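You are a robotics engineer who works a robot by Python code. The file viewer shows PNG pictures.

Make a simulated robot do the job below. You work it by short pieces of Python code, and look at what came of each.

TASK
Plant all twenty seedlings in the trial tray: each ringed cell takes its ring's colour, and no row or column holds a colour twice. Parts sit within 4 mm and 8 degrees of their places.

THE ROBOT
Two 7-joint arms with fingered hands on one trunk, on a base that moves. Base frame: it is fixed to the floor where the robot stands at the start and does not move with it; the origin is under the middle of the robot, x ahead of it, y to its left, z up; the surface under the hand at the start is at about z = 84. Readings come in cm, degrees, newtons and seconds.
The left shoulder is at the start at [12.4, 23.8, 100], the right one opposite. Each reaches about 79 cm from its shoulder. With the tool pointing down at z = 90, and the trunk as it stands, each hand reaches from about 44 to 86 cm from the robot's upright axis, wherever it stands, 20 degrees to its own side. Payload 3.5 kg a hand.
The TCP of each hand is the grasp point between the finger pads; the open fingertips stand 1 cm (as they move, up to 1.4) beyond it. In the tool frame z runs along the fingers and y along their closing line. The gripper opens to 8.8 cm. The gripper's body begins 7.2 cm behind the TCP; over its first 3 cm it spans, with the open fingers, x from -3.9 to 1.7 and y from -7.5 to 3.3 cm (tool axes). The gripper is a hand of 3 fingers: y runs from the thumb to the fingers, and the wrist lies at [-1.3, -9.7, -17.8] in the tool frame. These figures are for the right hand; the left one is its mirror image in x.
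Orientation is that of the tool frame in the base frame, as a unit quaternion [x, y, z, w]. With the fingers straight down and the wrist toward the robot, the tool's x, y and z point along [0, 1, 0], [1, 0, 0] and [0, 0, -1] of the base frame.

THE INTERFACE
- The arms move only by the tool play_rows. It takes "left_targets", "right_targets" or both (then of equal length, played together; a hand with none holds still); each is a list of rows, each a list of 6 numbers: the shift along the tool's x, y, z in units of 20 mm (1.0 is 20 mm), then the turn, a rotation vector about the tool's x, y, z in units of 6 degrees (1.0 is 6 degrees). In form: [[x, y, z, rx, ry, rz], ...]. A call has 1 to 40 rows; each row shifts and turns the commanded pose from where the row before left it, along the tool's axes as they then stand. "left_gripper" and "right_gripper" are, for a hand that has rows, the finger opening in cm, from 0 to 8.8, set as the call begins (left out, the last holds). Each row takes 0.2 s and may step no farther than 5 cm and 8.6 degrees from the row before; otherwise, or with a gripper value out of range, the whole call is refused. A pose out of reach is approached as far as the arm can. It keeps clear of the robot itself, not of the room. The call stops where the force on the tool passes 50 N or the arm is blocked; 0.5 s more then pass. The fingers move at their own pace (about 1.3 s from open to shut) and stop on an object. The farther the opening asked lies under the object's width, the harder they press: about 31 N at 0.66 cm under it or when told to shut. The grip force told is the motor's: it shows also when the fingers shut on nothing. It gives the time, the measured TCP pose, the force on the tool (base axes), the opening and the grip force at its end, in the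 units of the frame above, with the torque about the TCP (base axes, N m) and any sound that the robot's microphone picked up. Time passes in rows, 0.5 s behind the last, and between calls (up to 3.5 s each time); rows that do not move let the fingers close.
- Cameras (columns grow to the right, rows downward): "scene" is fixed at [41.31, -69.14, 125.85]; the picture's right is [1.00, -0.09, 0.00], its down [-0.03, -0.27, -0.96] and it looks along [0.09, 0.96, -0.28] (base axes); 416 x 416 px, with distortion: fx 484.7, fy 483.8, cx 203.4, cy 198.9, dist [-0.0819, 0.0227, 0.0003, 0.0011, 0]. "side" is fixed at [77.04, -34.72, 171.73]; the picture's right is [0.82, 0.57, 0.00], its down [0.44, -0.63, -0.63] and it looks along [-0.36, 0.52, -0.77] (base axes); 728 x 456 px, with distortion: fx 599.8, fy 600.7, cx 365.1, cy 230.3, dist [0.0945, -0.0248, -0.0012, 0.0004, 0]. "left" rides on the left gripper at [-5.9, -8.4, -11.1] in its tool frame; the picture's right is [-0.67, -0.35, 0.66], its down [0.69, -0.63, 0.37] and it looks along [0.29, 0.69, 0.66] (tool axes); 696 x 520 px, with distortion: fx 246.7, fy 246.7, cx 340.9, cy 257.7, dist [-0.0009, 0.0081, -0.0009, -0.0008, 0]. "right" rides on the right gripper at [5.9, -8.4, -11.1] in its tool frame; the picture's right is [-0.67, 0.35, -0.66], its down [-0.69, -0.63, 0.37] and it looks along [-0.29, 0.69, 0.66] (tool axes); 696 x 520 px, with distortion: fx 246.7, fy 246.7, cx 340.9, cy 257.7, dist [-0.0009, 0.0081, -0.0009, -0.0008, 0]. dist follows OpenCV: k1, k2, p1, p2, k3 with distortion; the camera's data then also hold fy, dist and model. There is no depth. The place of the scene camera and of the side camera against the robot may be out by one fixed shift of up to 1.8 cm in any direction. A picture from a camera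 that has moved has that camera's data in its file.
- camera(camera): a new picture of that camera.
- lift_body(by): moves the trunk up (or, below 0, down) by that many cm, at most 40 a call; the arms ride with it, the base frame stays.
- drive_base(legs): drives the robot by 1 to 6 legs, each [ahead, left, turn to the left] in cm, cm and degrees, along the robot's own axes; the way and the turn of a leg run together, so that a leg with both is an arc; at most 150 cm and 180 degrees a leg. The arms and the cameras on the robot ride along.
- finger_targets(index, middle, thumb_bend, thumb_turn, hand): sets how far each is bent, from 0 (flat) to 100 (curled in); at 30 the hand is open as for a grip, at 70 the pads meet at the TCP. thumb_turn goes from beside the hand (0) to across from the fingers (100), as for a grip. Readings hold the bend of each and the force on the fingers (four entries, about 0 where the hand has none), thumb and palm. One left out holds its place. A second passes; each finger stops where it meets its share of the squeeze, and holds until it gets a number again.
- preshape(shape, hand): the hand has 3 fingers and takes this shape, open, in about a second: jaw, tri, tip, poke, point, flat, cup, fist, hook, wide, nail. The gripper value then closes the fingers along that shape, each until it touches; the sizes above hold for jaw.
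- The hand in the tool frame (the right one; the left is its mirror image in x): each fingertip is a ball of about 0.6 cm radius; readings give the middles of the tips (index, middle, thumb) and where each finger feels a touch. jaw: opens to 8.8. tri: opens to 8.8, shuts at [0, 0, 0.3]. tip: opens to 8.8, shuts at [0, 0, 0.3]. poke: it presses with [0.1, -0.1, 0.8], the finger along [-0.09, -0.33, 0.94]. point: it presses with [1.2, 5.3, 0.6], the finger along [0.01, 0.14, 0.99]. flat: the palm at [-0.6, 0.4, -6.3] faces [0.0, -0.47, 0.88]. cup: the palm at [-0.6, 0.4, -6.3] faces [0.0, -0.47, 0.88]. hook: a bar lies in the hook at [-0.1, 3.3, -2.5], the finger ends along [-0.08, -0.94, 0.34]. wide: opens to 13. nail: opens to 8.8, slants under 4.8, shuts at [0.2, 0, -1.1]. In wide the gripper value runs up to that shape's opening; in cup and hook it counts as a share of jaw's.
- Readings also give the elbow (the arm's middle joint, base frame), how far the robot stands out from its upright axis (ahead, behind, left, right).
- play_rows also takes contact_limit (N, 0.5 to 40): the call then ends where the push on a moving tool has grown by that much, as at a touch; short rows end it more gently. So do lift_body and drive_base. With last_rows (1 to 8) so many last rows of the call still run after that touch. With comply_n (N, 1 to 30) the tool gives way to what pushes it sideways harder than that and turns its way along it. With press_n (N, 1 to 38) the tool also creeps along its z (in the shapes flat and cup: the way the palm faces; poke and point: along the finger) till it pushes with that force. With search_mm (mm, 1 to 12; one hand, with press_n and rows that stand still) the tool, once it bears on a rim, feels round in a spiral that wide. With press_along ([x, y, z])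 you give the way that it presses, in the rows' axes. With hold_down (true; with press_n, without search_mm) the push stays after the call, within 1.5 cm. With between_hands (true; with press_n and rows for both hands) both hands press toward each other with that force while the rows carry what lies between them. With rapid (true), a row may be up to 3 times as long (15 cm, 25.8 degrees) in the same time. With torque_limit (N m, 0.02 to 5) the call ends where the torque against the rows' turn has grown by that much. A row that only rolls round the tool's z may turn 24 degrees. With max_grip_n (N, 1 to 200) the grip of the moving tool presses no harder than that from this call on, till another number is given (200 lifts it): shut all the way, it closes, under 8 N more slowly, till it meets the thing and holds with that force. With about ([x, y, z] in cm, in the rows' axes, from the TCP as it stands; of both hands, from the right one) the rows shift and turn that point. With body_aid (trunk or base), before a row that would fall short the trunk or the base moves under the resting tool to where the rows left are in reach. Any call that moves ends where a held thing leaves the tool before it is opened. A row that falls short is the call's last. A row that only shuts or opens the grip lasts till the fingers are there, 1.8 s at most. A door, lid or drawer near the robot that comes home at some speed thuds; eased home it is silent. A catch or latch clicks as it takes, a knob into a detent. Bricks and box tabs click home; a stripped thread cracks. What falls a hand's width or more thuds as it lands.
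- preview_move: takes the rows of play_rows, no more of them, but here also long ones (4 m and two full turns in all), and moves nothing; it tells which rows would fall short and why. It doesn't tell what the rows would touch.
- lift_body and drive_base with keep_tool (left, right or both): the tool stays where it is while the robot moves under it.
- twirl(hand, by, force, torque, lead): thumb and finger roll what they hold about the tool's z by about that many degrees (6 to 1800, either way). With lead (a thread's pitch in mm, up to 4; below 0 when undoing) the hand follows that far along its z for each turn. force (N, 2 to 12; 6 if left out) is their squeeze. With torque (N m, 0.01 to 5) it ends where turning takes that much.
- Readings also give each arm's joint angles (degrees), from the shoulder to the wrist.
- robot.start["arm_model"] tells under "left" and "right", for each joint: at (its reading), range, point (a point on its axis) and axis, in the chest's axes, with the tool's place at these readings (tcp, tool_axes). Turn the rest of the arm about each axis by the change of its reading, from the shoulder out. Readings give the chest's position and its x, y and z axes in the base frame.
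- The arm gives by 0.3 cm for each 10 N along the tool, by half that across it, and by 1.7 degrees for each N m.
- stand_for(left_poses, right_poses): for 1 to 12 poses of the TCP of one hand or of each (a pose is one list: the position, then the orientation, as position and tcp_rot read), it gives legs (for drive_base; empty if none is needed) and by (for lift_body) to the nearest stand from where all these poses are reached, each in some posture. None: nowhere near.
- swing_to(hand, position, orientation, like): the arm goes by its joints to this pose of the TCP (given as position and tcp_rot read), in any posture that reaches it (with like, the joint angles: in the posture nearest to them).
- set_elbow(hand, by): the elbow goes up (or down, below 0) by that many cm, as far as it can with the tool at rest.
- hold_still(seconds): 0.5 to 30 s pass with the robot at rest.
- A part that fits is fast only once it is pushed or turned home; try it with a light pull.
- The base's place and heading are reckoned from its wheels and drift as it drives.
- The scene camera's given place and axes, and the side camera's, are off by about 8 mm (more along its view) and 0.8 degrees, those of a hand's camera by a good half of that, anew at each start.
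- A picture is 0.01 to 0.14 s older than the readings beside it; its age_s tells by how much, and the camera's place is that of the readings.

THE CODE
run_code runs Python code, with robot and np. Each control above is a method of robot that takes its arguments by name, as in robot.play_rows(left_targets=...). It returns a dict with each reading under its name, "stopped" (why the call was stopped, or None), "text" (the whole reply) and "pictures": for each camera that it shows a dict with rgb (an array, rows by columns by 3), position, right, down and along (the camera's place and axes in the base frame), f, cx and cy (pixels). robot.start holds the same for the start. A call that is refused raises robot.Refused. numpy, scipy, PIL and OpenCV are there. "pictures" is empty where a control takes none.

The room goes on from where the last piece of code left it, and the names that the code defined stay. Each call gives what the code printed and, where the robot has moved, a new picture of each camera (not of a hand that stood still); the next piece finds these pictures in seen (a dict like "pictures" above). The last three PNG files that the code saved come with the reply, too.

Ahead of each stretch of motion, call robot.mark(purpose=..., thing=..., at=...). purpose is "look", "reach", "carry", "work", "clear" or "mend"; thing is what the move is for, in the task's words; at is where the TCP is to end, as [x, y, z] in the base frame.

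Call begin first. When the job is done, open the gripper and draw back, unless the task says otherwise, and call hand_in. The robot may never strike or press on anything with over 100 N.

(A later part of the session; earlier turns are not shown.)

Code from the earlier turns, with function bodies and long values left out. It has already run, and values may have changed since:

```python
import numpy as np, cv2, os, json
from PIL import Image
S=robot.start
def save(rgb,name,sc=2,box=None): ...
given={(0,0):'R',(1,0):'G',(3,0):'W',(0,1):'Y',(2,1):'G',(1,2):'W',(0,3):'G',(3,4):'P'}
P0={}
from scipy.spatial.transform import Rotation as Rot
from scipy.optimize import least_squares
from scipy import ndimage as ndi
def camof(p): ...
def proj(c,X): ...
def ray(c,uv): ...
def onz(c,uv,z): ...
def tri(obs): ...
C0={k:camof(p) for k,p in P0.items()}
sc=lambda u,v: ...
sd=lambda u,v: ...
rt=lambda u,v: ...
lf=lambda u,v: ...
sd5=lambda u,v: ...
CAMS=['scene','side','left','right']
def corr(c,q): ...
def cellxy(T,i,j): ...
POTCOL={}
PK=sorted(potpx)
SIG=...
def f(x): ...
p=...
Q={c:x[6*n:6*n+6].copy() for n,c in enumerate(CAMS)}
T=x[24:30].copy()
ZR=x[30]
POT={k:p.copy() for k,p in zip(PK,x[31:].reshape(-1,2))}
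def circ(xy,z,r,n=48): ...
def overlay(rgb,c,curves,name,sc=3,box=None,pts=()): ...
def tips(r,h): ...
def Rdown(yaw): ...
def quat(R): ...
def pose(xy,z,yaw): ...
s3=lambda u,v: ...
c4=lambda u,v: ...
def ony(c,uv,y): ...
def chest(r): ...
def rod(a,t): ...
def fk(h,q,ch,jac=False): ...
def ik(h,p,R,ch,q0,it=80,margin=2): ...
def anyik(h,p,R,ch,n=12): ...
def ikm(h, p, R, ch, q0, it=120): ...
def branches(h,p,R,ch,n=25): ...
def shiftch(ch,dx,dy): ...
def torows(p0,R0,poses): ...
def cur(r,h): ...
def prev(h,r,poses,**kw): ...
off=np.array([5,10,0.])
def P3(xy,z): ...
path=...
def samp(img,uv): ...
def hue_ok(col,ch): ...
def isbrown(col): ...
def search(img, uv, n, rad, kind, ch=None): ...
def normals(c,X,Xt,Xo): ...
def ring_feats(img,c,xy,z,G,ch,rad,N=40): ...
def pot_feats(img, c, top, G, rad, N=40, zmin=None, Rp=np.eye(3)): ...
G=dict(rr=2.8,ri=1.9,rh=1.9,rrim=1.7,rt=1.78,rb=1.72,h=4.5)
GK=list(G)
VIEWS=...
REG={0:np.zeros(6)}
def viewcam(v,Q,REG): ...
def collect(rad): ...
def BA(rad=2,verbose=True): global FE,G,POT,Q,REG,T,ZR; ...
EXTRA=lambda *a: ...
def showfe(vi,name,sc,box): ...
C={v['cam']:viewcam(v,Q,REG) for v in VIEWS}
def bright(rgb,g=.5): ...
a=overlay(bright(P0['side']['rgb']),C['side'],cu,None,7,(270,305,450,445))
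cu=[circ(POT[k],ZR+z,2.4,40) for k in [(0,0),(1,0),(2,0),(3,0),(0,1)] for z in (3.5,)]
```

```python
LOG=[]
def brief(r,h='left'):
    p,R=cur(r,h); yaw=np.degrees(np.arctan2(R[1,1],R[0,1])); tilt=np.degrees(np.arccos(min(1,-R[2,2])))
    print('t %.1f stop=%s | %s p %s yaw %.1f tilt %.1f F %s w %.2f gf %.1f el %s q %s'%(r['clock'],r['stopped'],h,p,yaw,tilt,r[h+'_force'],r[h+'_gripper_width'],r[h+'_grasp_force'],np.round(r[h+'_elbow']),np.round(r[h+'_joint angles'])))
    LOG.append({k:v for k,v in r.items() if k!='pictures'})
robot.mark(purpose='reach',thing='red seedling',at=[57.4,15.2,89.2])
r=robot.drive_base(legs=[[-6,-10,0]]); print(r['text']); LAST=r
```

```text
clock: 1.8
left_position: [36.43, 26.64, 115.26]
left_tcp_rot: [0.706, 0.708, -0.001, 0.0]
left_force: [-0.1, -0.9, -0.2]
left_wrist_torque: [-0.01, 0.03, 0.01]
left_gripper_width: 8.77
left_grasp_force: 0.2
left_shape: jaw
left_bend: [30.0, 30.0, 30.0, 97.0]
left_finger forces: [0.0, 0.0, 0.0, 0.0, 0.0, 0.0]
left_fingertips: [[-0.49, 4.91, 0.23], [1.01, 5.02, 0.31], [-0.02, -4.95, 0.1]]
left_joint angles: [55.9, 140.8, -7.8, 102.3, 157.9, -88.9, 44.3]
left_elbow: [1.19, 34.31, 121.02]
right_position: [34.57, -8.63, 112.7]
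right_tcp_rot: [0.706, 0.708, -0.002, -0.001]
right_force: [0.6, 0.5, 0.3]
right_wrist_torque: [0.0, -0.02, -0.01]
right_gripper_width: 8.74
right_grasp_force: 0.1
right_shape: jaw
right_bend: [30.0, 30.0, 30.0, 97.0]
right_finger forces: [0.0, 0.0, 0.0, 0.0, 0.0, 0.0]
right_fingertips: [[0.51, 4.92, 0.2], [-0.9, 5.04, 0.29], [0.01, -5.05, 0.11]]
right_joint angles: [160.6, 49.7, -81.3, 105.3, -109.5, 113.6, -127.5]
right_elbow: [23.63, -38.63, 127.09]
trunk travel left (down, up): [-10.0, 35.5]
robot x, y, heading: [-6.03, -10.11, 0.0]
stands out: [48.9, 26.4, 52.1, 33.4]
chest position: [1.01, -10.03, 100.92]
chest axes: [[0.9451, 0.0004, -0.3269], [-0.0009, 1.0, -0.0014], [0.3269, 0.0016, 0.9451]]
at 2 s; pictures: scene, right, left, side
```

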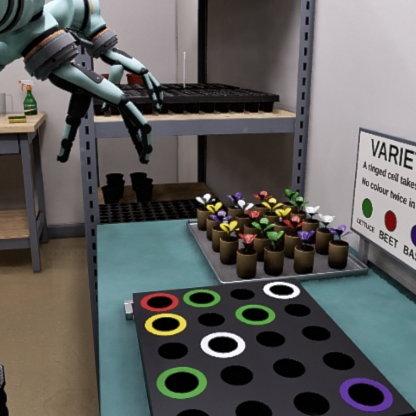

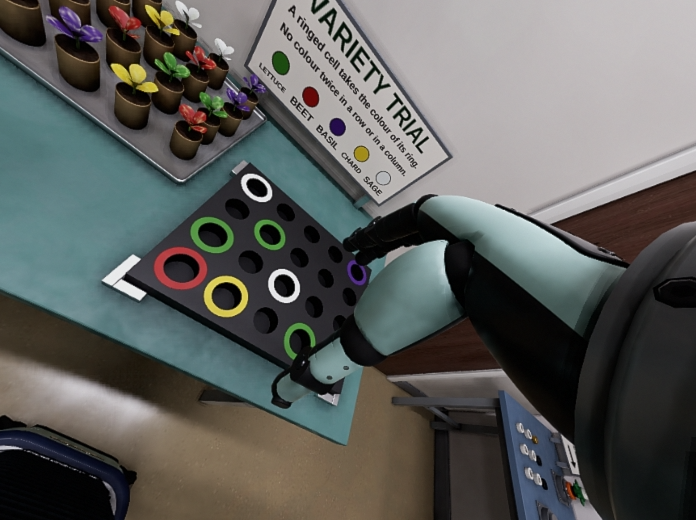

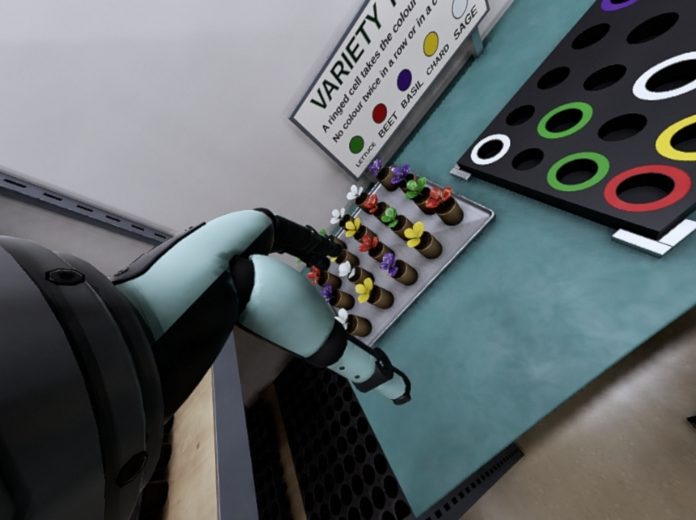

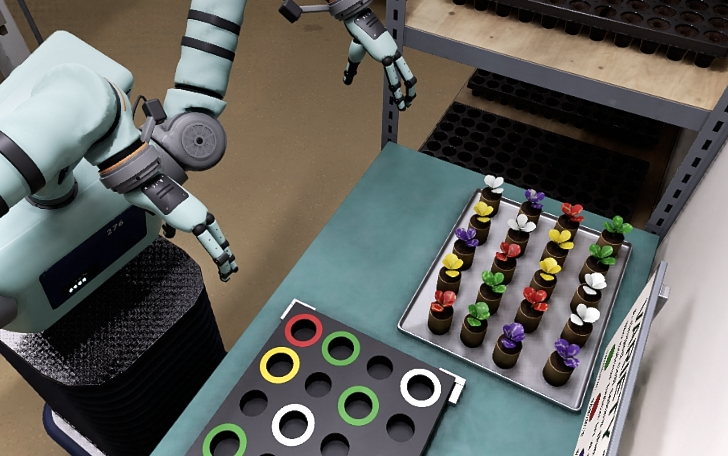

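```python
STAND=1; REG[1]=np.zeros(6)
ALLC=[(i,j) for i in range(4) for j in range(5)]
LEFTPOTS=list(PK); FILLED={}
def snap(cam,n=3):
    ims=[]
    for k in range(n):
        p=robot.camera(camera=cam)['pictures'][cam]; ims.append(p['rgb'].astype(float))
    p=dict(p); p['img']=np.mean(ims,0); p['rgb']=p['img'].round().astype(np.uint8); return p
def addview(cam,p=None,pots=None):
    p=p or snap(cam); v=dict(cam=cam,c0=camof(p),img=p['img'],stand=STAND,pots=list(LEFTPOTS if pots is None else pots),cells=list(ALLC)); VIEWS.append(v); return v
addview('left'); addview('right')
BA(3,False); BA(1.5)
def smooth_path(wps,vmax=3.6,wmax=7.,acc=1.3,rad=3.,n=None):
    # wps: list of (x,y,z,yaw); corners rounded; returns poses for each row
    W=np.array(wps,float); k=vmax/wmax; W[:,3]*=k
    rads=[rad]*len(W) if np.isscalar(rad) else [0]+list(rad)+[0]
    pts=[W[0]]
    for i in range(1,len(W)-1):
        a,b,c=W[i-1],W[i],W[i+1]; la,lc=np.linalg.norm(b-a),np.linalg.norm(c-b)
        ra=min(rads[i],la*(.5 if i>1 else .95)); rc=min(rads[i]*1.6,lc*(.5 if i<len(W)-2 else .95))
        if i==len(W)-2 and len(W)>3: ra,rc=min(rads[i]*1.6,la*.5),min(rads[i],lc*.95)
        if i==1 and len(W)==3 and la>lc: ra,rc=min(rads[i]*1.6,la*.5),min(rads[i],lc*.95)
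        p0=b+(a-b)/la*ra; p2=b+(c-b)/lc*rc
        for t in np.linspace(0,1,15): pts.append((1-t)**2*p0+2*t*(1-t)*b+t*t*p2)
    pts.append(W[-1]); pts=np.array(pts); d=np.diff(pts,axis=0)
    s=np.r_[0,np.cumsum(np.maximum(np.linalg.norm(d[:,:3],axis=1),np.abs(d[:,3]))+1e-9)]; L=s[-1]
    N=1
    while True:
        v=np.minimum(vmax,acc*np.minimum(np.arange(N)+.7,np.arange(N)[::-1]+.6))
        if (v.sum()>=L and n is None) or N==n: break
        N+=1
    u=np.cumsum(v)/v.sum()*L
    out=np.stack([np.interp(u,s,pts[:,j]) for j in range(4)],1); out[:,3]/=k
    return out
def yawof(R): return np.degrees(np.arctan2(R[1,1],R[0,1]))
def here(r,h='left'):
    p,R=cur(r,h); return np.r_[p,yawof(R)]
def rows_of(r,h,path): return torows(*cur(r,h),[(q[:3],Rdown(q[3])) for q in path])
def w2b(X,stand=None):
    g=REG[STAND if stand is None else stand]; Rg=Rot.from_rotvec(np.radians(g[3:])).as_matrix(); o=np.array([55,10,88.])
    return Rg.T@(np.array(X,float)-g[:3]-o)+o
def b2w(X,stand=None):
    g=REG[STAND if stand is None else stand]; Rg=Rot.from_rotvec(np.radians(g[3:])).as_matrix(); o=np.array([55,10,88.])
    return Rg@(np.array(X,float)-o)+o+g[:3]
off=np.array([-6,-10,0,0])
pr=smooth_path([here(LAST,'right'),off+(44,-15,110,-10),off+(38,-34,108,-30),off+(28,-44,105,-60)],rad=6)
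tgt=w2b(np.r_[POT[(0,0)],96.5])
pl=smooth_path([here(LAST),np.r_[tgt+[-3,1,6],-42],np.r_[tgt,-48]],rad=5,n=len(pr))
print(len(pr)); print(pl)
rr=robot.preview_move(left_targets=rows_of(LAST,'left',pl),right_targets=rows_of(LAST,'right',pr)); print(rr['text'])
```

```text
scene [-0.24  0.97  1.25 -0.25  0.05 -0.39]
side [ 0.11 -0.34  0.98  0.39  0.24 -0.15]
left [-0.4   0.05 -0.31 -0.24 -0.29  0.19]
right [0.08 0.33 0.39 0.22 0.06 0.33]
T [40.89  0.67  6.94  6.79  6.78 87.67] sd [0.16 0.18 0.16 0.04 0.04 0.28] ZR 89.67 {'rr': 2.97, 'ri': 2.05, 'rh': 2.0, 'rrim': 1.85, 'rt': 1.9, 'rb': 1.83, 'h': 4.65} bias [ 0.26 -0.14  0.12  0.11 -0.06  0.04  0.28 -0.12 -0.08  0.16 -0.07  0.13]
REG {0: array([0., 0., 0., 0., 0., 0.]), 1: array([ 0.12,  0.  , -0.01,  0.02, -0.1 ,  0.16])}
[('scene', 1486, 0.37), ('side', 1102, 0.32), ('left', 809, 0.39), ('right', 1376, 0.34), ('left', 1179, 0.34), ('right', 1403, 0.42)]
17
[[ 36.82  26.41 114.98  -0.77]
 [ 37.78  25.86 114.3   -3.02]
 [ 39.3   24.97 113.22  -6.59]
 [ 40.86  24.07 112.11 -10.26]
 [ 42.42  23.16 111.   -13.93]
 [ 43.98  22.26 109.89 -17.6 ]
 [ 45.54  21.35 108.78 -21.27]
 [ 47.1   20.45 107.67 -24.93]
 [ 48.66  19.54 106.56 -28.6 ]
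 [ 50.22  18.64 105.45 -32.26]
 [ 51.74  17.78 104.25 -35.81]
 [ 53.17  17.01 102.9  -39.1 ]
 [ 54.5   16.34 101.4  -42.07]
 [ 55.68  15.82  99.72 -44.61]
 [ 56.61  15.48  98.   -46.51]
 [ 57.15  15.3   96.91 -47.59]
 [ 57.36  15.24  96.51 -48.  ]]
every row is in reach
left fingertips at the last pose, as now bent (base frame): [[60.0, 11.1, 96.5], [61.2, 12.0, 96.4], [53.8, 18.8, 96.6]]
right fingertips at the last pose, as now bent (base frame): [[24.6, -58.2, 104.9], [23.5, -59.0, 104.8], [19.3, -49.8, 105.0]]
at 2 s; pictures: scene, side
```

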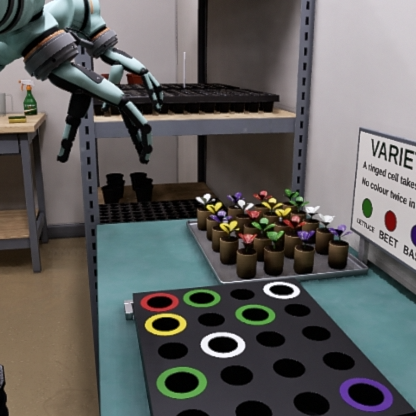

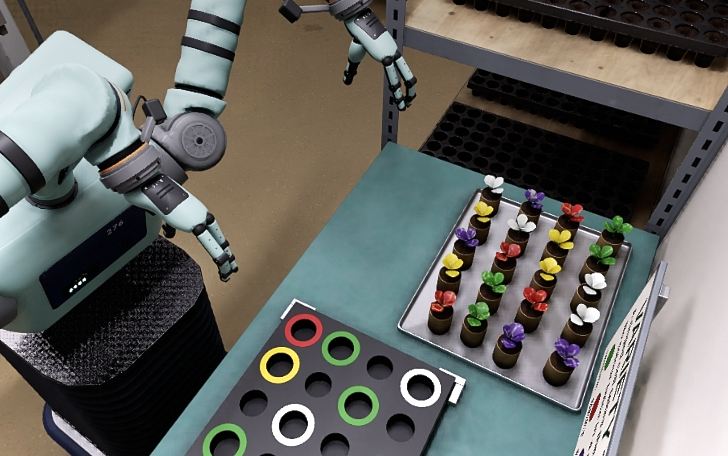

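```python
robot.mark(purpose='reach',thing='red seedling',at=[57.4,15.2,89.2])
r=robot.play_rows(left_targets=rows_of(LAST,'left',pl),right_targets=rows_of(LAST,'right',pr),left_gripper=5.6); LAST=r
brief(r); brief(r,'right'); print(r['left_fingertips'],r['left_bend'],r['chest position'])
```

```text
t 6.3 stop=None | left p [56.96 15.19 96.78] yaw -47.7 tilt 0.3 F [1.2, -0.1, 0.6] w 5.74 gf 0.0 el [ 24.  32. 114.] q [-48. 143.  72.  73. 153. -66. -12.]
t 6.3 stop=None | right p [ 21.89 -54.18 105.08] yaw -59.7 tilt 0.3 F [-0.5, 0.1, 0.6] w 8.74 gf 0.0 el [ -6. -60. 109.] q [ 118.  142.  -50.  138. -141.  149. -162.]
[[-0.38, 3.44, 0.41], [0.87, 3.36, 0.29], [0.01, -3.39, 0.29]] [44.0, 44.0, 44.0, 99.0] [1.14, -10.16, 100.81]
at 6 s; pictures: scene, right, left, side
```

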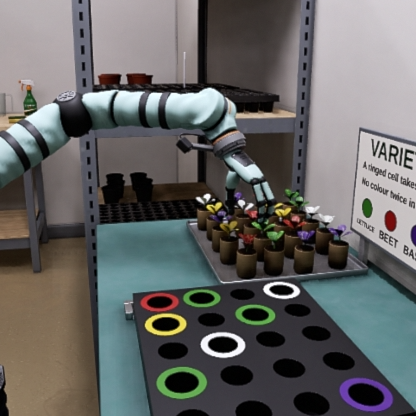

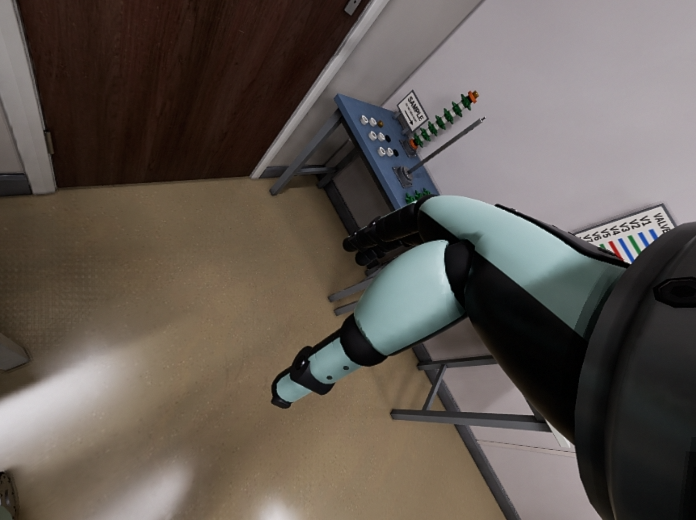

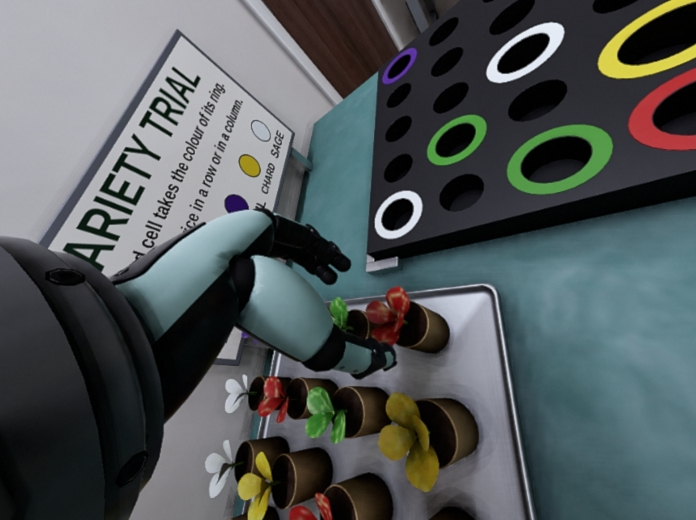

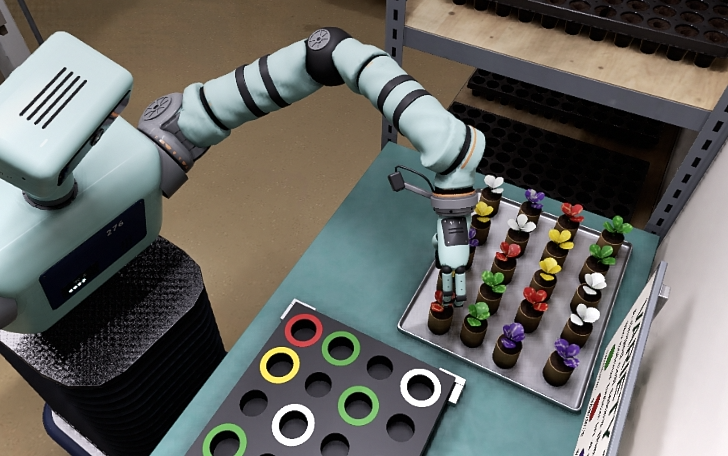

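```python
print(LAST['pictures']['left']['position'])
p=snap('left'); print(p['position'])
v=addview('left',p)
BA(4,False); BA(1.5)
def pv(path,r=None):
    r=r or LAST
    return robot.preview_move(left_targets=rows_of(r,'left',np.array(path,float)))['text'].split('\n')[0]
A=lambda xy,z,yaw:np.r_[w2b(np.r_[xy,z]),yaw]
print(pv([A(POT[(0,0)],89.2,-48),A(POT[(0,0)],95,-48),A(cellxy(T,1,3),95,-38),A(cellxy(T,1,3),89.2,-38)]))
print(pv([A(POT[(0,0)],89.2,-48),A(POT[(0,0)],95,-48),A(cellxy(T,0,0),95,-38),A(cellxy(T,0,0),89.2,-38)]))
print(pv([A(POT[(0,0)],89.2,-48)]))
showfe(len(VIEWS)-1,'a.png',3,(200,0,696,520))
```

```text
Traceback (most recent call last):
  File "code15", line 2, in <module>
    print(LAST['pictures']['left']['position'])
          ~~~~~~~~~~~~~~~~^^^^^^^^
KeyError: 'left'
at 6 s; pictures: none, as the robot has not moved
```

```python
print(LAST['pictures'].keys(), seen['left']['position'] if 'left' in seen else None)
rr=robot.camera(camera='left'); print({k:v for k,v in rr.items() if k!='pictures'})
p=snap('left'); print(p['position'])
pp,RR=cur(LAST,'left'); print('cam from LAST',pp+RR@np.array([-5.9,-8.4,-11.1]))
pp,RR=cur(S,'left'); print('cam in tool',RR.T@(S['pictures']['left']['position']-pp))
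v=addview('left',p)
BA(4,False); BA(1.5)
def pv(path,r=None):
    r=r or LAST
    return robot.preview_move(left_targets=rows_of(r,'left',np.array(path,float)))['text']
A=lambda xy,z,yaw:np.r_[w2b(np.r_[xy,z]),yaw]
print(pv([A(POT[(0,0)],89.2,-48),A(POT[(0,0)],95,-48),A(cellxy(T,1,3),95,-38),A(cellxy(T,1,3),89.2,-38)]))
print(pv([A(POT[(0,0)],89.2,-48),A(POT[(0,0)],95,-48),A(cellxy(T,0,0),95,-38),A(cellxy(T,0,0),89.2,-38)]))
print(pv([A(POT[(0,0)],89.2,-48)]))
showfe(len(VIEWS)-1,'a.png',3,(200,0,696,520))
```

```text
dict_keys([]) [ 47.13  17.5  107.82]
{'stopped': None, 'text': 'taken', 'taken': ''}
[ 47.13  17.5  107.82]
cam from LAST [ 46.91  17.39 107.86]
cam in tool [ -5.69  -8.47 -11.19]
scene [ 0.25  1.29  0.65 -0.22 -0.04 -0.39]
side [ 0.2   0.18  0.49  0.41  0.21 -0.21]
left [-0.36 -0.27 -0.06 -0.27 -0.14  0.18]
right [0.38 0.46 0.76 0.24 0.01 0.27]
T [41.2   0.26  7.01  6.82  6.81 87.41] sd [0.02 0.02 0.15 0.01 0.01 0.2 ] ZR 89.42 {'rr': 2.98, 'ri': 2.06, 'rh': 2.01, 'rrim': 1.86, 'rt': 1.92, 'rb': 1.85, 'h': 4.68} bias [ 0.27 -0.17  0.11  0.13 -0.08 -0.02  0.31 -0.16 -0.11  0.17 -0.09  0.06]
REG {0: array([0., 0., 0., 0., 0., 0.]), 1: array([ 0.1 , -0.05,  0.  ,  0.03, -0.06,  0.14])}
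[('scene', 1487, 0.37), ('side', 1101, 0.32), ('left', 812, 0.43), ('right', 1376, 0.34), ('left', 1188, 0.39), ('right', 1405, 0.43), ('left', 1073, 0.43)]
left hand would fall short: row 3, 4 (row 3: joint 2 at its end (1 is at the shoulder); short by 28.5 cm and 8.0 degrees; another posture of the arm reaches the last pose; with body_aid the robot looks for a place from which the rows are in reach)
left fingertips at the last pose, as now bent (base frame): [[52.6, -21.7, 88.8], [53.4, -20.6, 88.9], [47.5, -17.1, 88.9]]
every row is in reach
left fingertips at the last pose, as now bent (base frame): [[43.5, -2.2, 88.8], [44.4, -1.1, 88.9], [38.5, 2.5, 88.9]]
every row is in reach
left fingertips at the last pose, as now bent (base frame): [[59.8, 12.0, 88.7], [60.8, 12.9, 88.8], [55.6, 17.4, 88.8]]
at 6 s; pictures: scene, side, a.png
```

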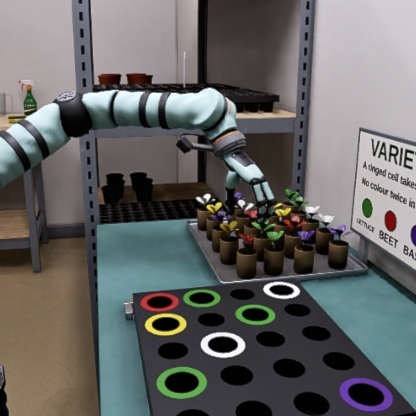

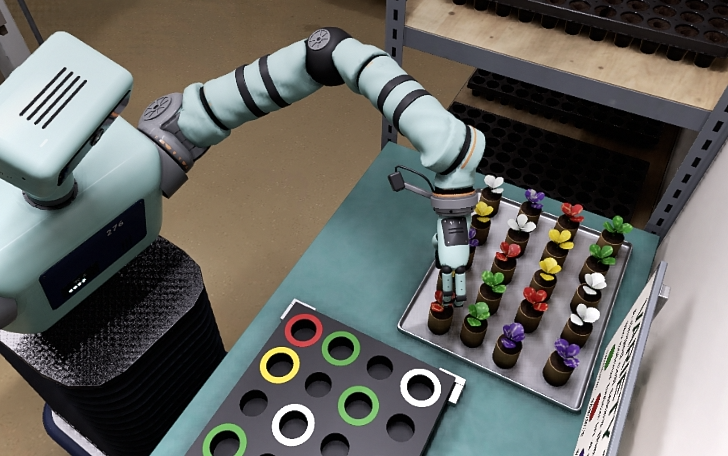

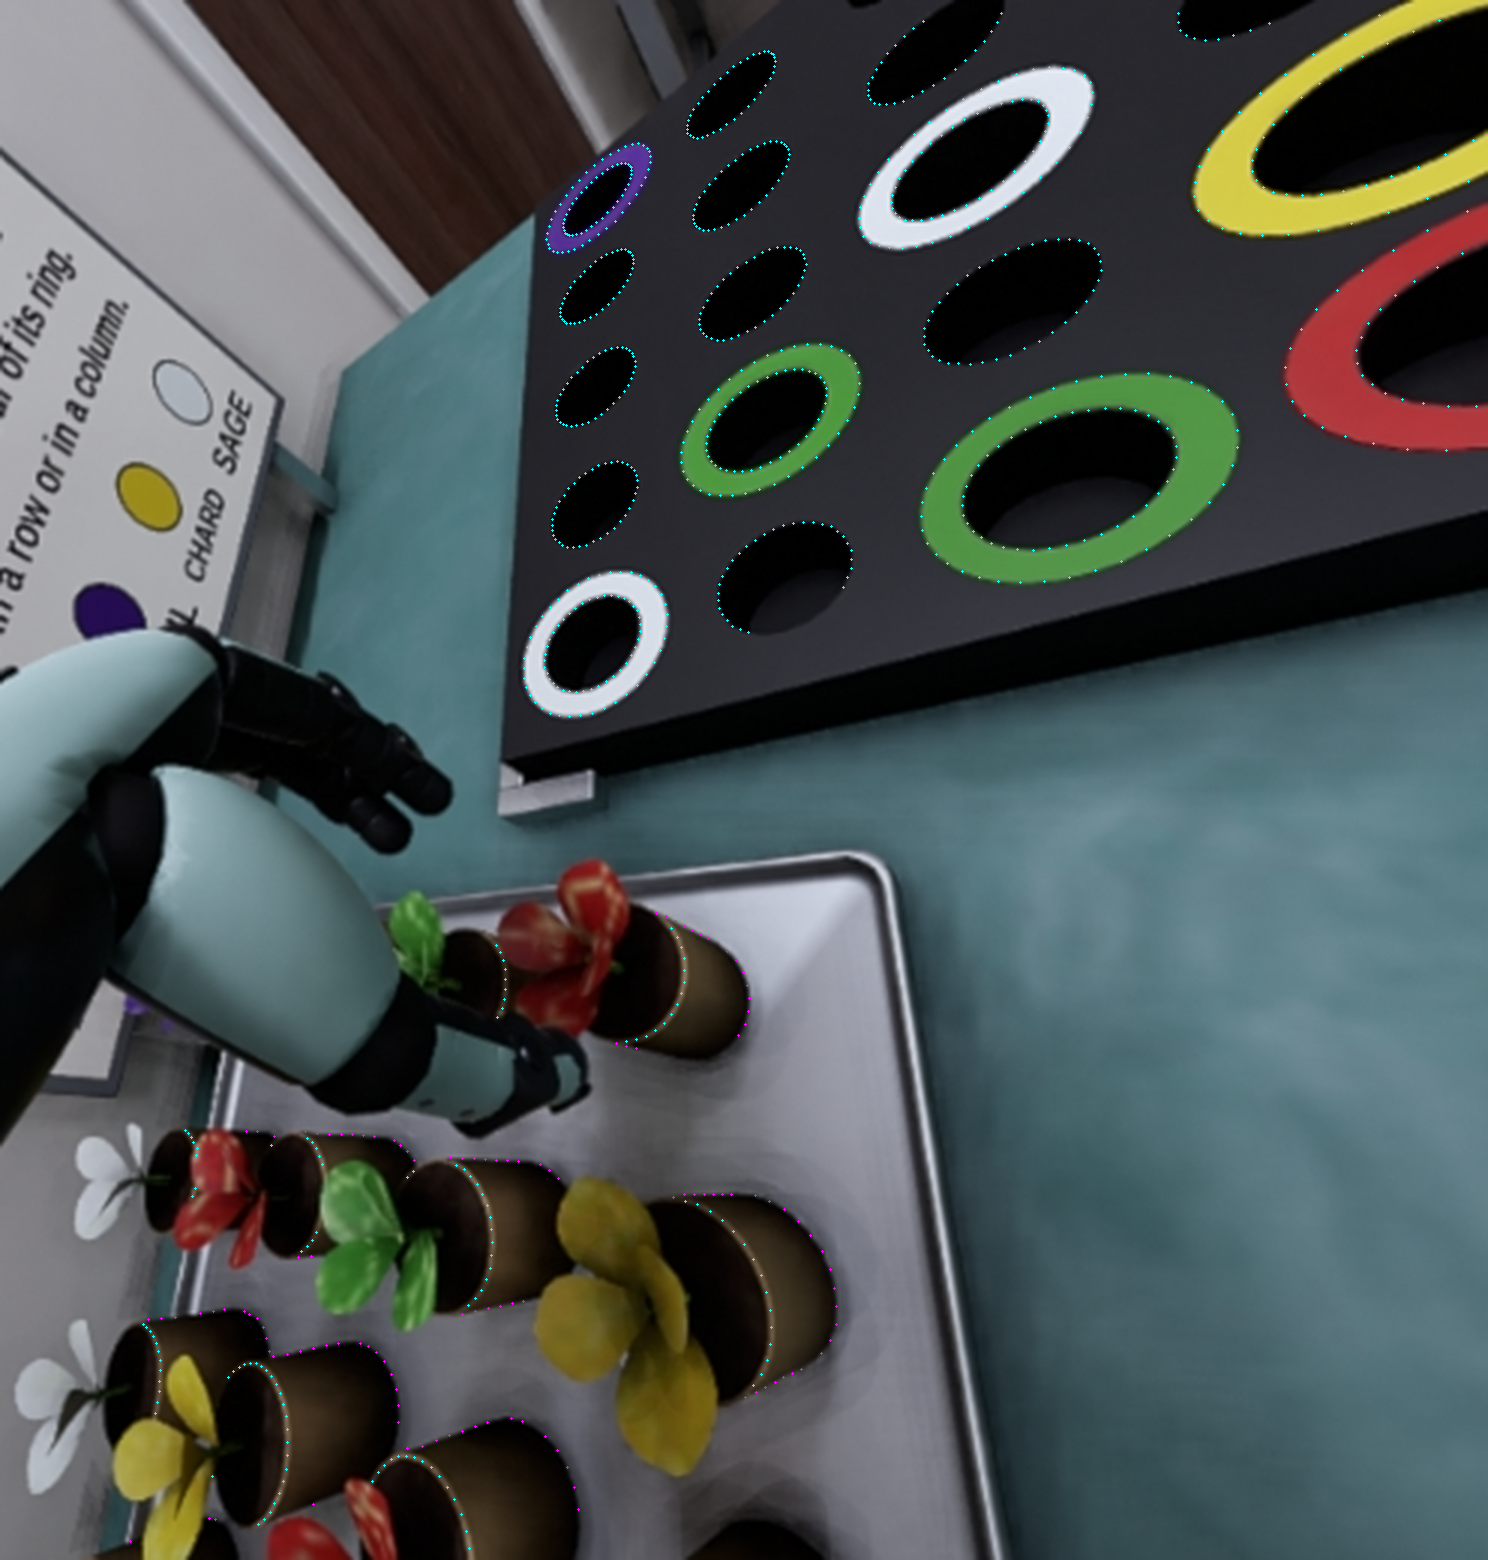

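```python
rr=robot.preview_move(left_targets=[[0,0,0,0,0,0]]); print(rr['text']); print(tips(LAST,'left'))
print(fk('left',LAST['left_joint angles'],chest(LAST))[0], LAST['left_position'])
for v in VIEWS:
    if v['cam']=='left': print(v['c0']['t'])
for r_ in [S,LOG[0] if LOG else S]: pass
for k in PK[:10]: print(k,POT[k],w2b(np.r_[POT[k],ZR]))
sp=snap('scene'); sd_=snap('side'); C={c:corr(C0[c],Q[c]) for c in ('scene','side')}
tp=[b2w(t) for t in tips(LAST,'left')]
a=overlay(sp['rgb'],C['scene'],[],'a.png',8,(170,110,320,290),tp)
a=overlay(sd_['rgb'],C['side'],[],'b.png',7,(380,160,520,345),tp)
v=VIEWS[-1]; a=overlay(bright(v['img'],.6),viewcam(v,Q,REG),[],'c.png',7,(280,220,460,400),tp)
```

```text
every row is in reach
left fingertips at the last pose, as now bent (base frame): [[59.0, 12.2, 96.3], [60.1, 13.2, 96.4], [54.9, 17.6, 96.4]]
[[59.   12.39 96.37]
 [59.87 13.29 96.49]
 [54.69 17.7  96.49]]
[56.84 14.99 97.08] [56.96, 15.19, 96.78]
[ 33.98  30.94 126.4 ]
[ 27.95  20.86 126.4 ]
[ 47.13  17.5  107.82]
(0, 0) [57.8  14.91] [57.71 14.95 89.41]
(0, 1) [55.41 21.8 ] [55.34 21.85 89.41]
(0, 2) [54.5  28.41] [54.45 28.46 89.41]
(0, 3) [54.   34.99] [53.96 35.04 89.4 ]
(0, 4) [52.49 42.22] [52.47 42.27 89.4 ]
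(1, 0) [63.32 15.98] [63.24 16.01 89.4 ]
(1, 1) [62.47 22.75] [62.4  22.78 89.4 ]
(1, 2) [61.65 29.51] [61.6  29.55 89.4 ]
(1, 3) [60.81 36.27] [60.78 36.31 89.4 ]
(1, 4) [60.   43.03] [59.98 43.07 89.39]
at 6 s; pictures: scene, side, a.png, b.png, c.png
```

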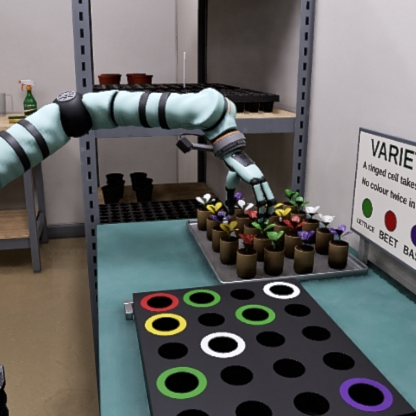

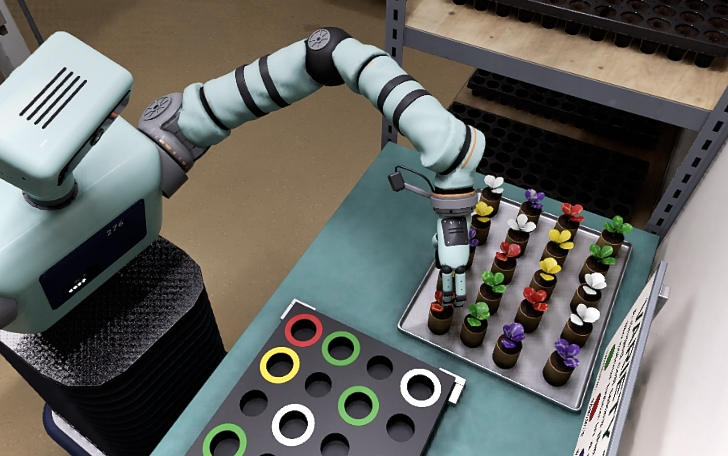

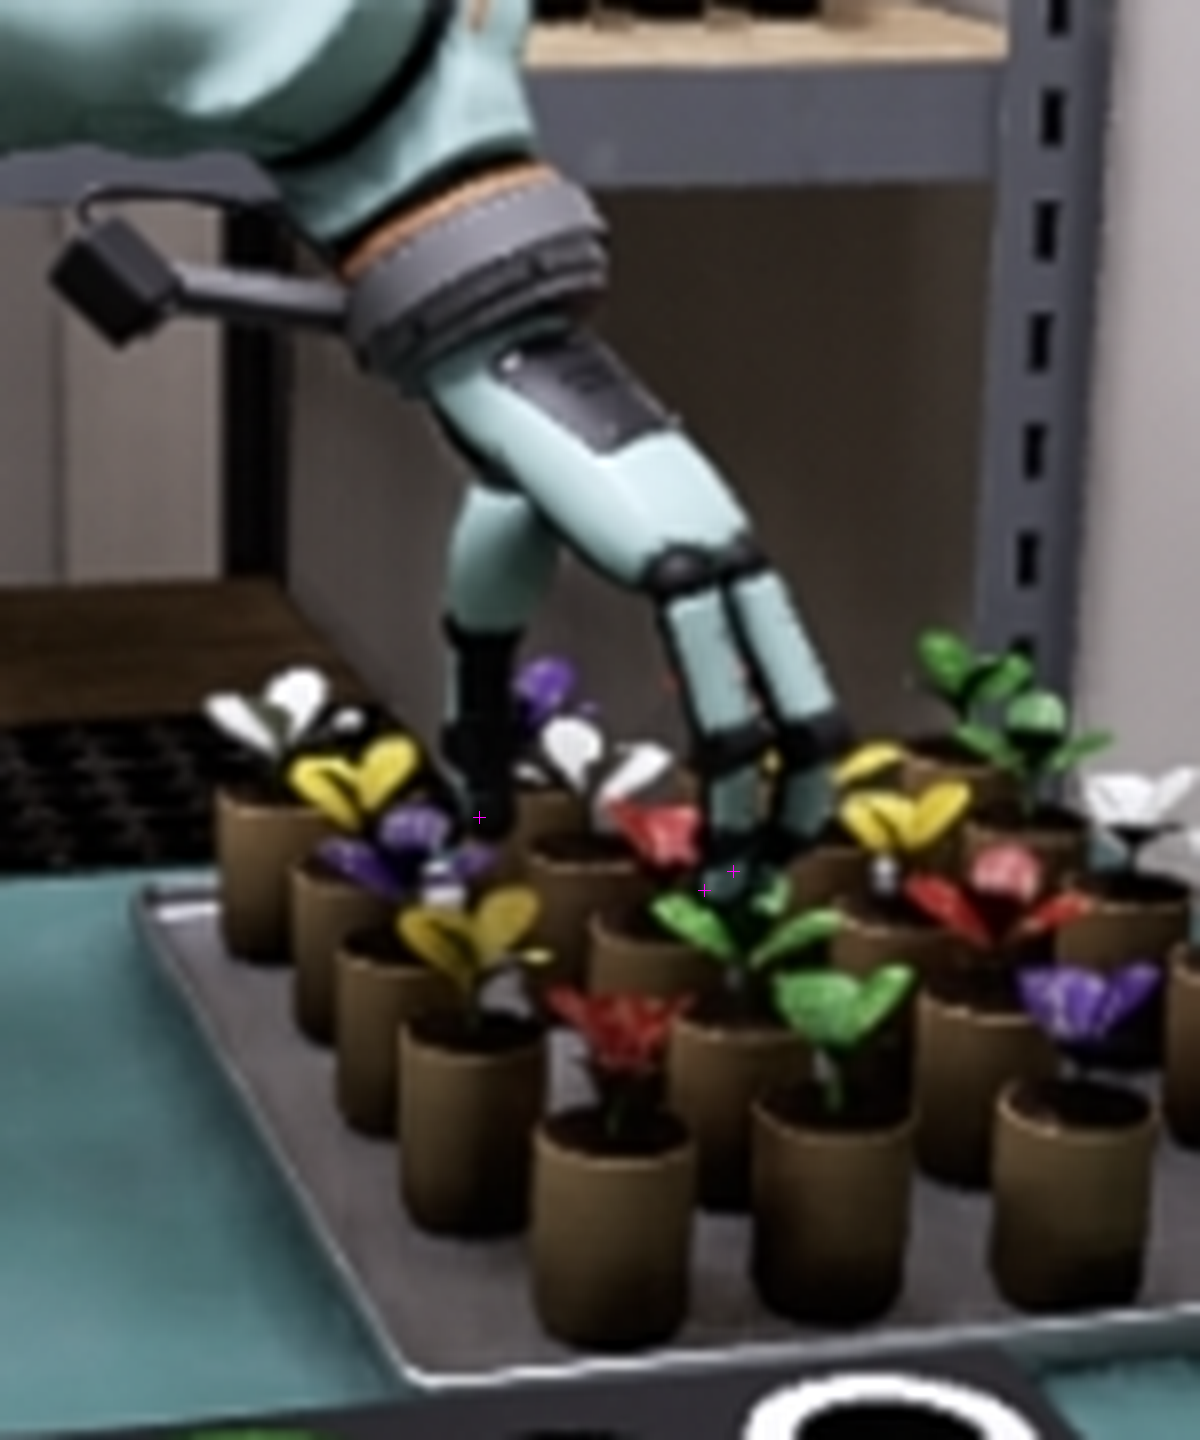

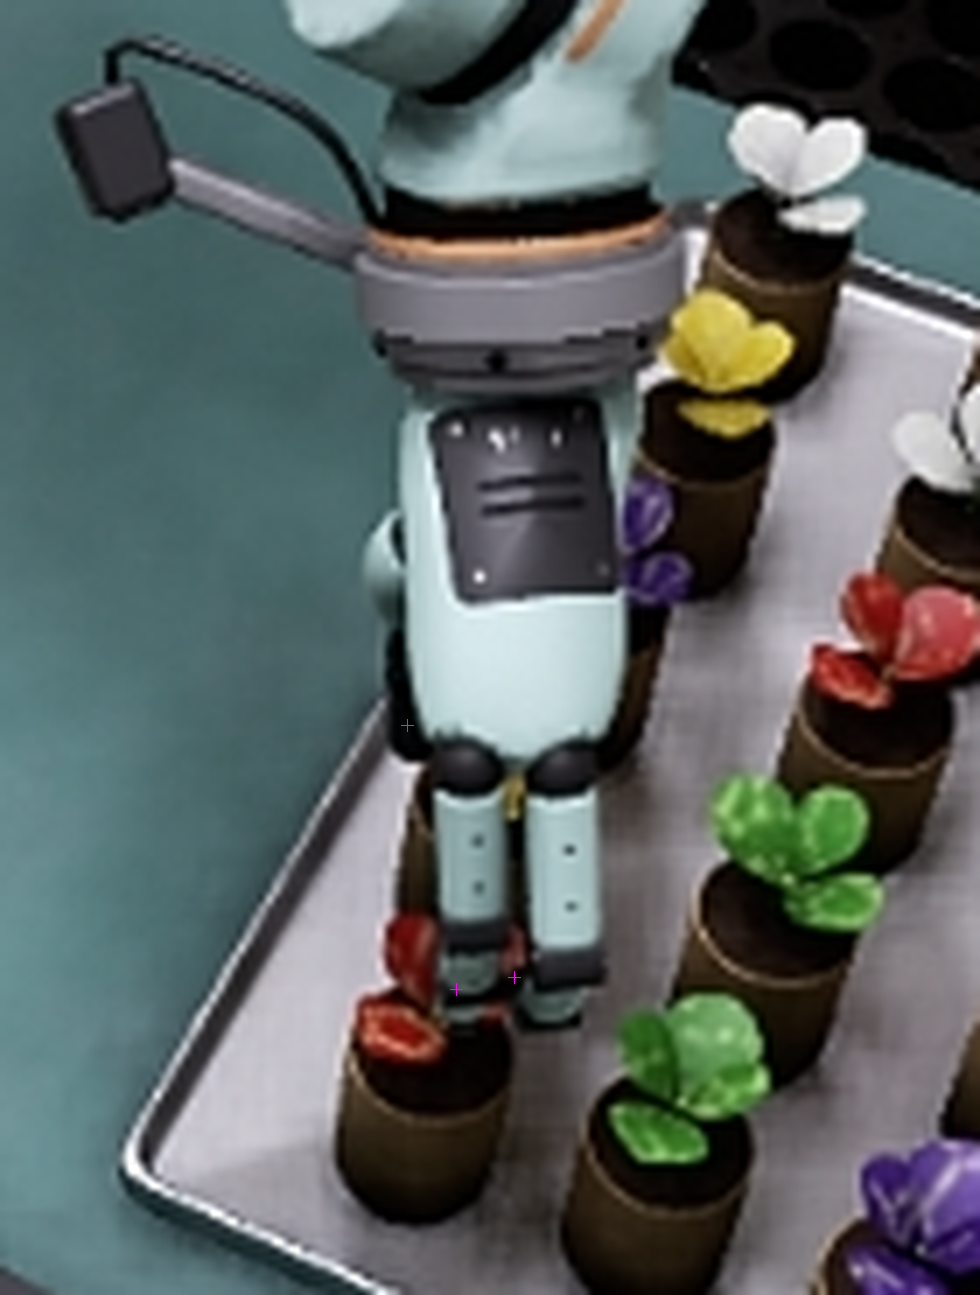

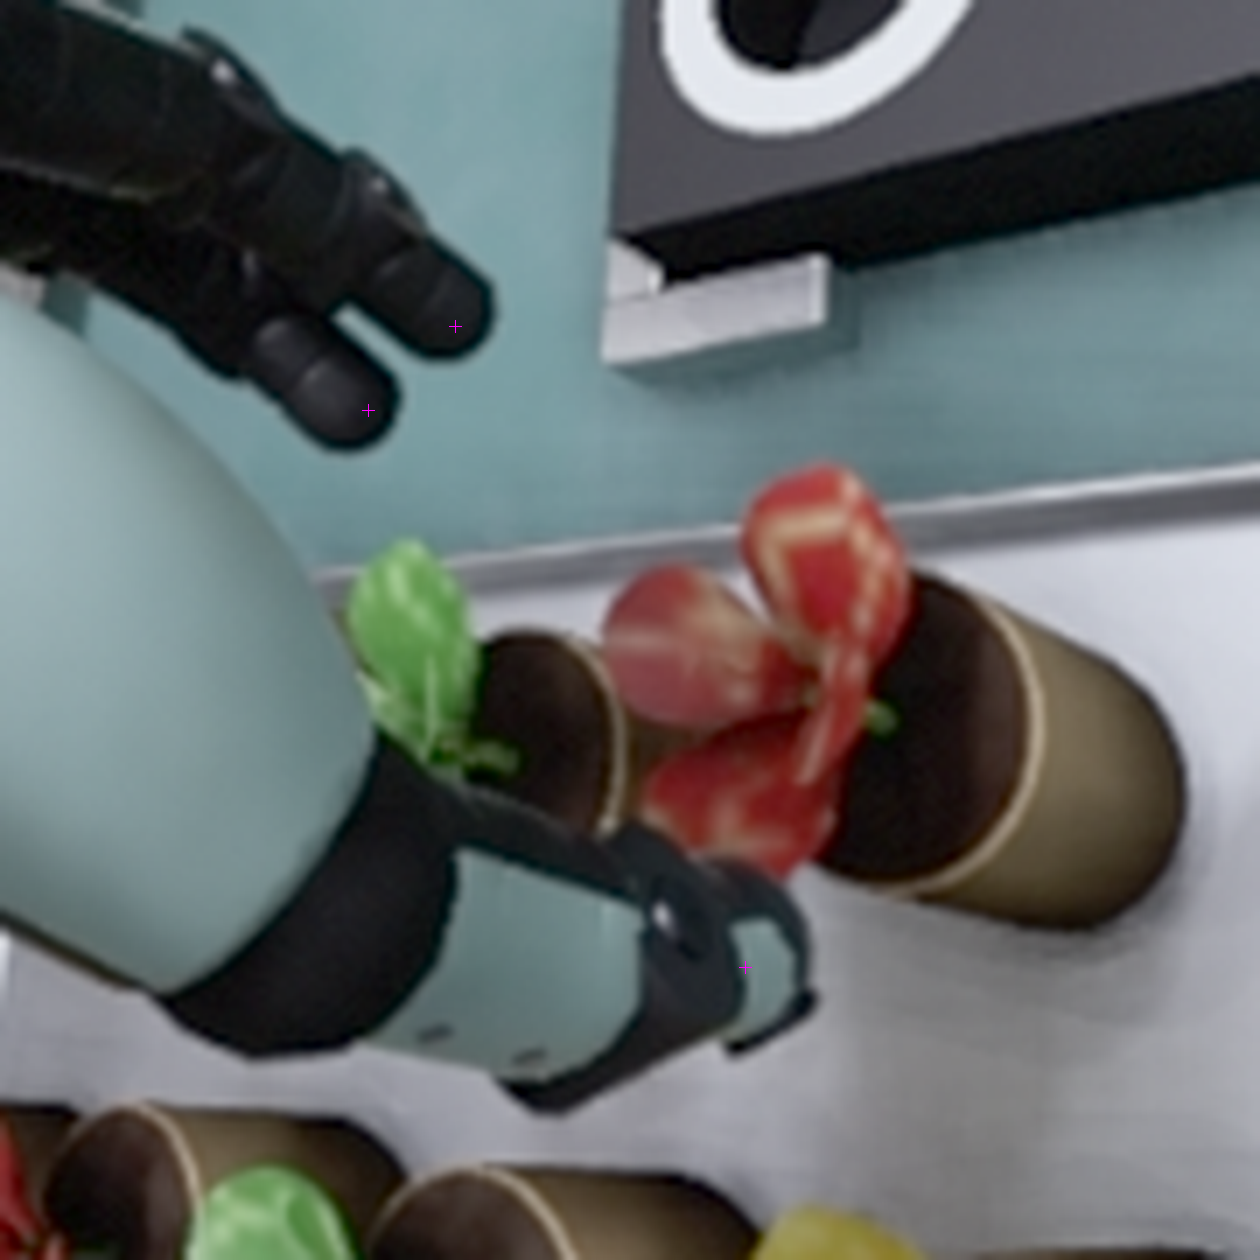

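```python
import time
def cmdpose(r=None):
    # commanded pose of the left tool, from previews (nothing moves)
    r=r or LAST; ft=np.array(r['left_fingertips']); Aa=[];Bb=[]
    for d in [(0,0,0),(20.013,0,0),(-20.031,0,0),(0,20.022,0),(0,-10.007,0),(0,0,-10.017)]:
        rr=robot.preview_move(left_targets=[list(d)+[0,0,0]]); Bb.append(rr['left fingertips at the last pose, as now bent (base frame)']); Aa.append(ft+2*np.array(d))
    Aa=np.concatenate(Aa);Bb=np.concatenate(Bb); R=Rot.align_vectors(Bb-Bb.mean(0),Aa-Aa.mean(0))[0].as_matrix(); p=Bb.mean(0)-R@Aa.mean(0)
    return p,R,np.abs(Aa@R.T+p-Bb).max()
t0=time.time(); pc,Rc,e=cmdpose(); print(pc,Rc.round(4).tolist(),e,time.time()-t0)
c0=VIEWS[-1]['c0']; print('cam in cmd tool',Rc.T@(c0['t']-pc)); print((Rc.T@c0['R']).round(4).tolist())
pp,RR=cur(S,'left'); print((RR.T@C0['left']['R']).round(4).tolist())
pp,RR=cur(LAST,'left'); print((RR.T@c0['R']).round(4).tolist()); print('reading vs cmd',pp-pc,np.degrees(Rot.from_matrix(RR@Rc.T).as_rotvec()))
v=VIEWS[-1]
overlay(bright(v['img'],.5),viewcam(v,Q,REG),[],'c.png',20,(305,240,365,295));
v=VIEWS[2]
overlay(bright(v['img'],.5),viewcam(v,Q,REG),[],'b.png',20,(300,222,360,280));
```

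```text
[57.12 15.08 96.69] [[0.7442, 0.6679, 0.0], [0.6679, -0.7442, 0.0], [0.0001, -0.0, -1.0]] 0.13422590217972186 1.8548240661621094
cam in cmd tool [ -5.82  -8.47 -11.13]
[[-0.6693, 0.683, 0.2925], [-0.345, -0.6343, 0.6919], [0.6581, 0.3622, 0.6601]]
[[-0.6704, 0.6858, 0.2832], [-0.3512, -0.6295, 0.6931], [0.6536, 0.3652, 0.6629]]
[[-0.6698, 0.6858, 0.2848], [-0.3493, -0.6294, 0.6942], [0.6553, 0.3654, 0.6611]]
reading vs cmd [-0.16  0.11  0.09] [ 0.19 -0.17  0.4 ]
at 6 s; pictures: scene, side, c.png, b.png
```

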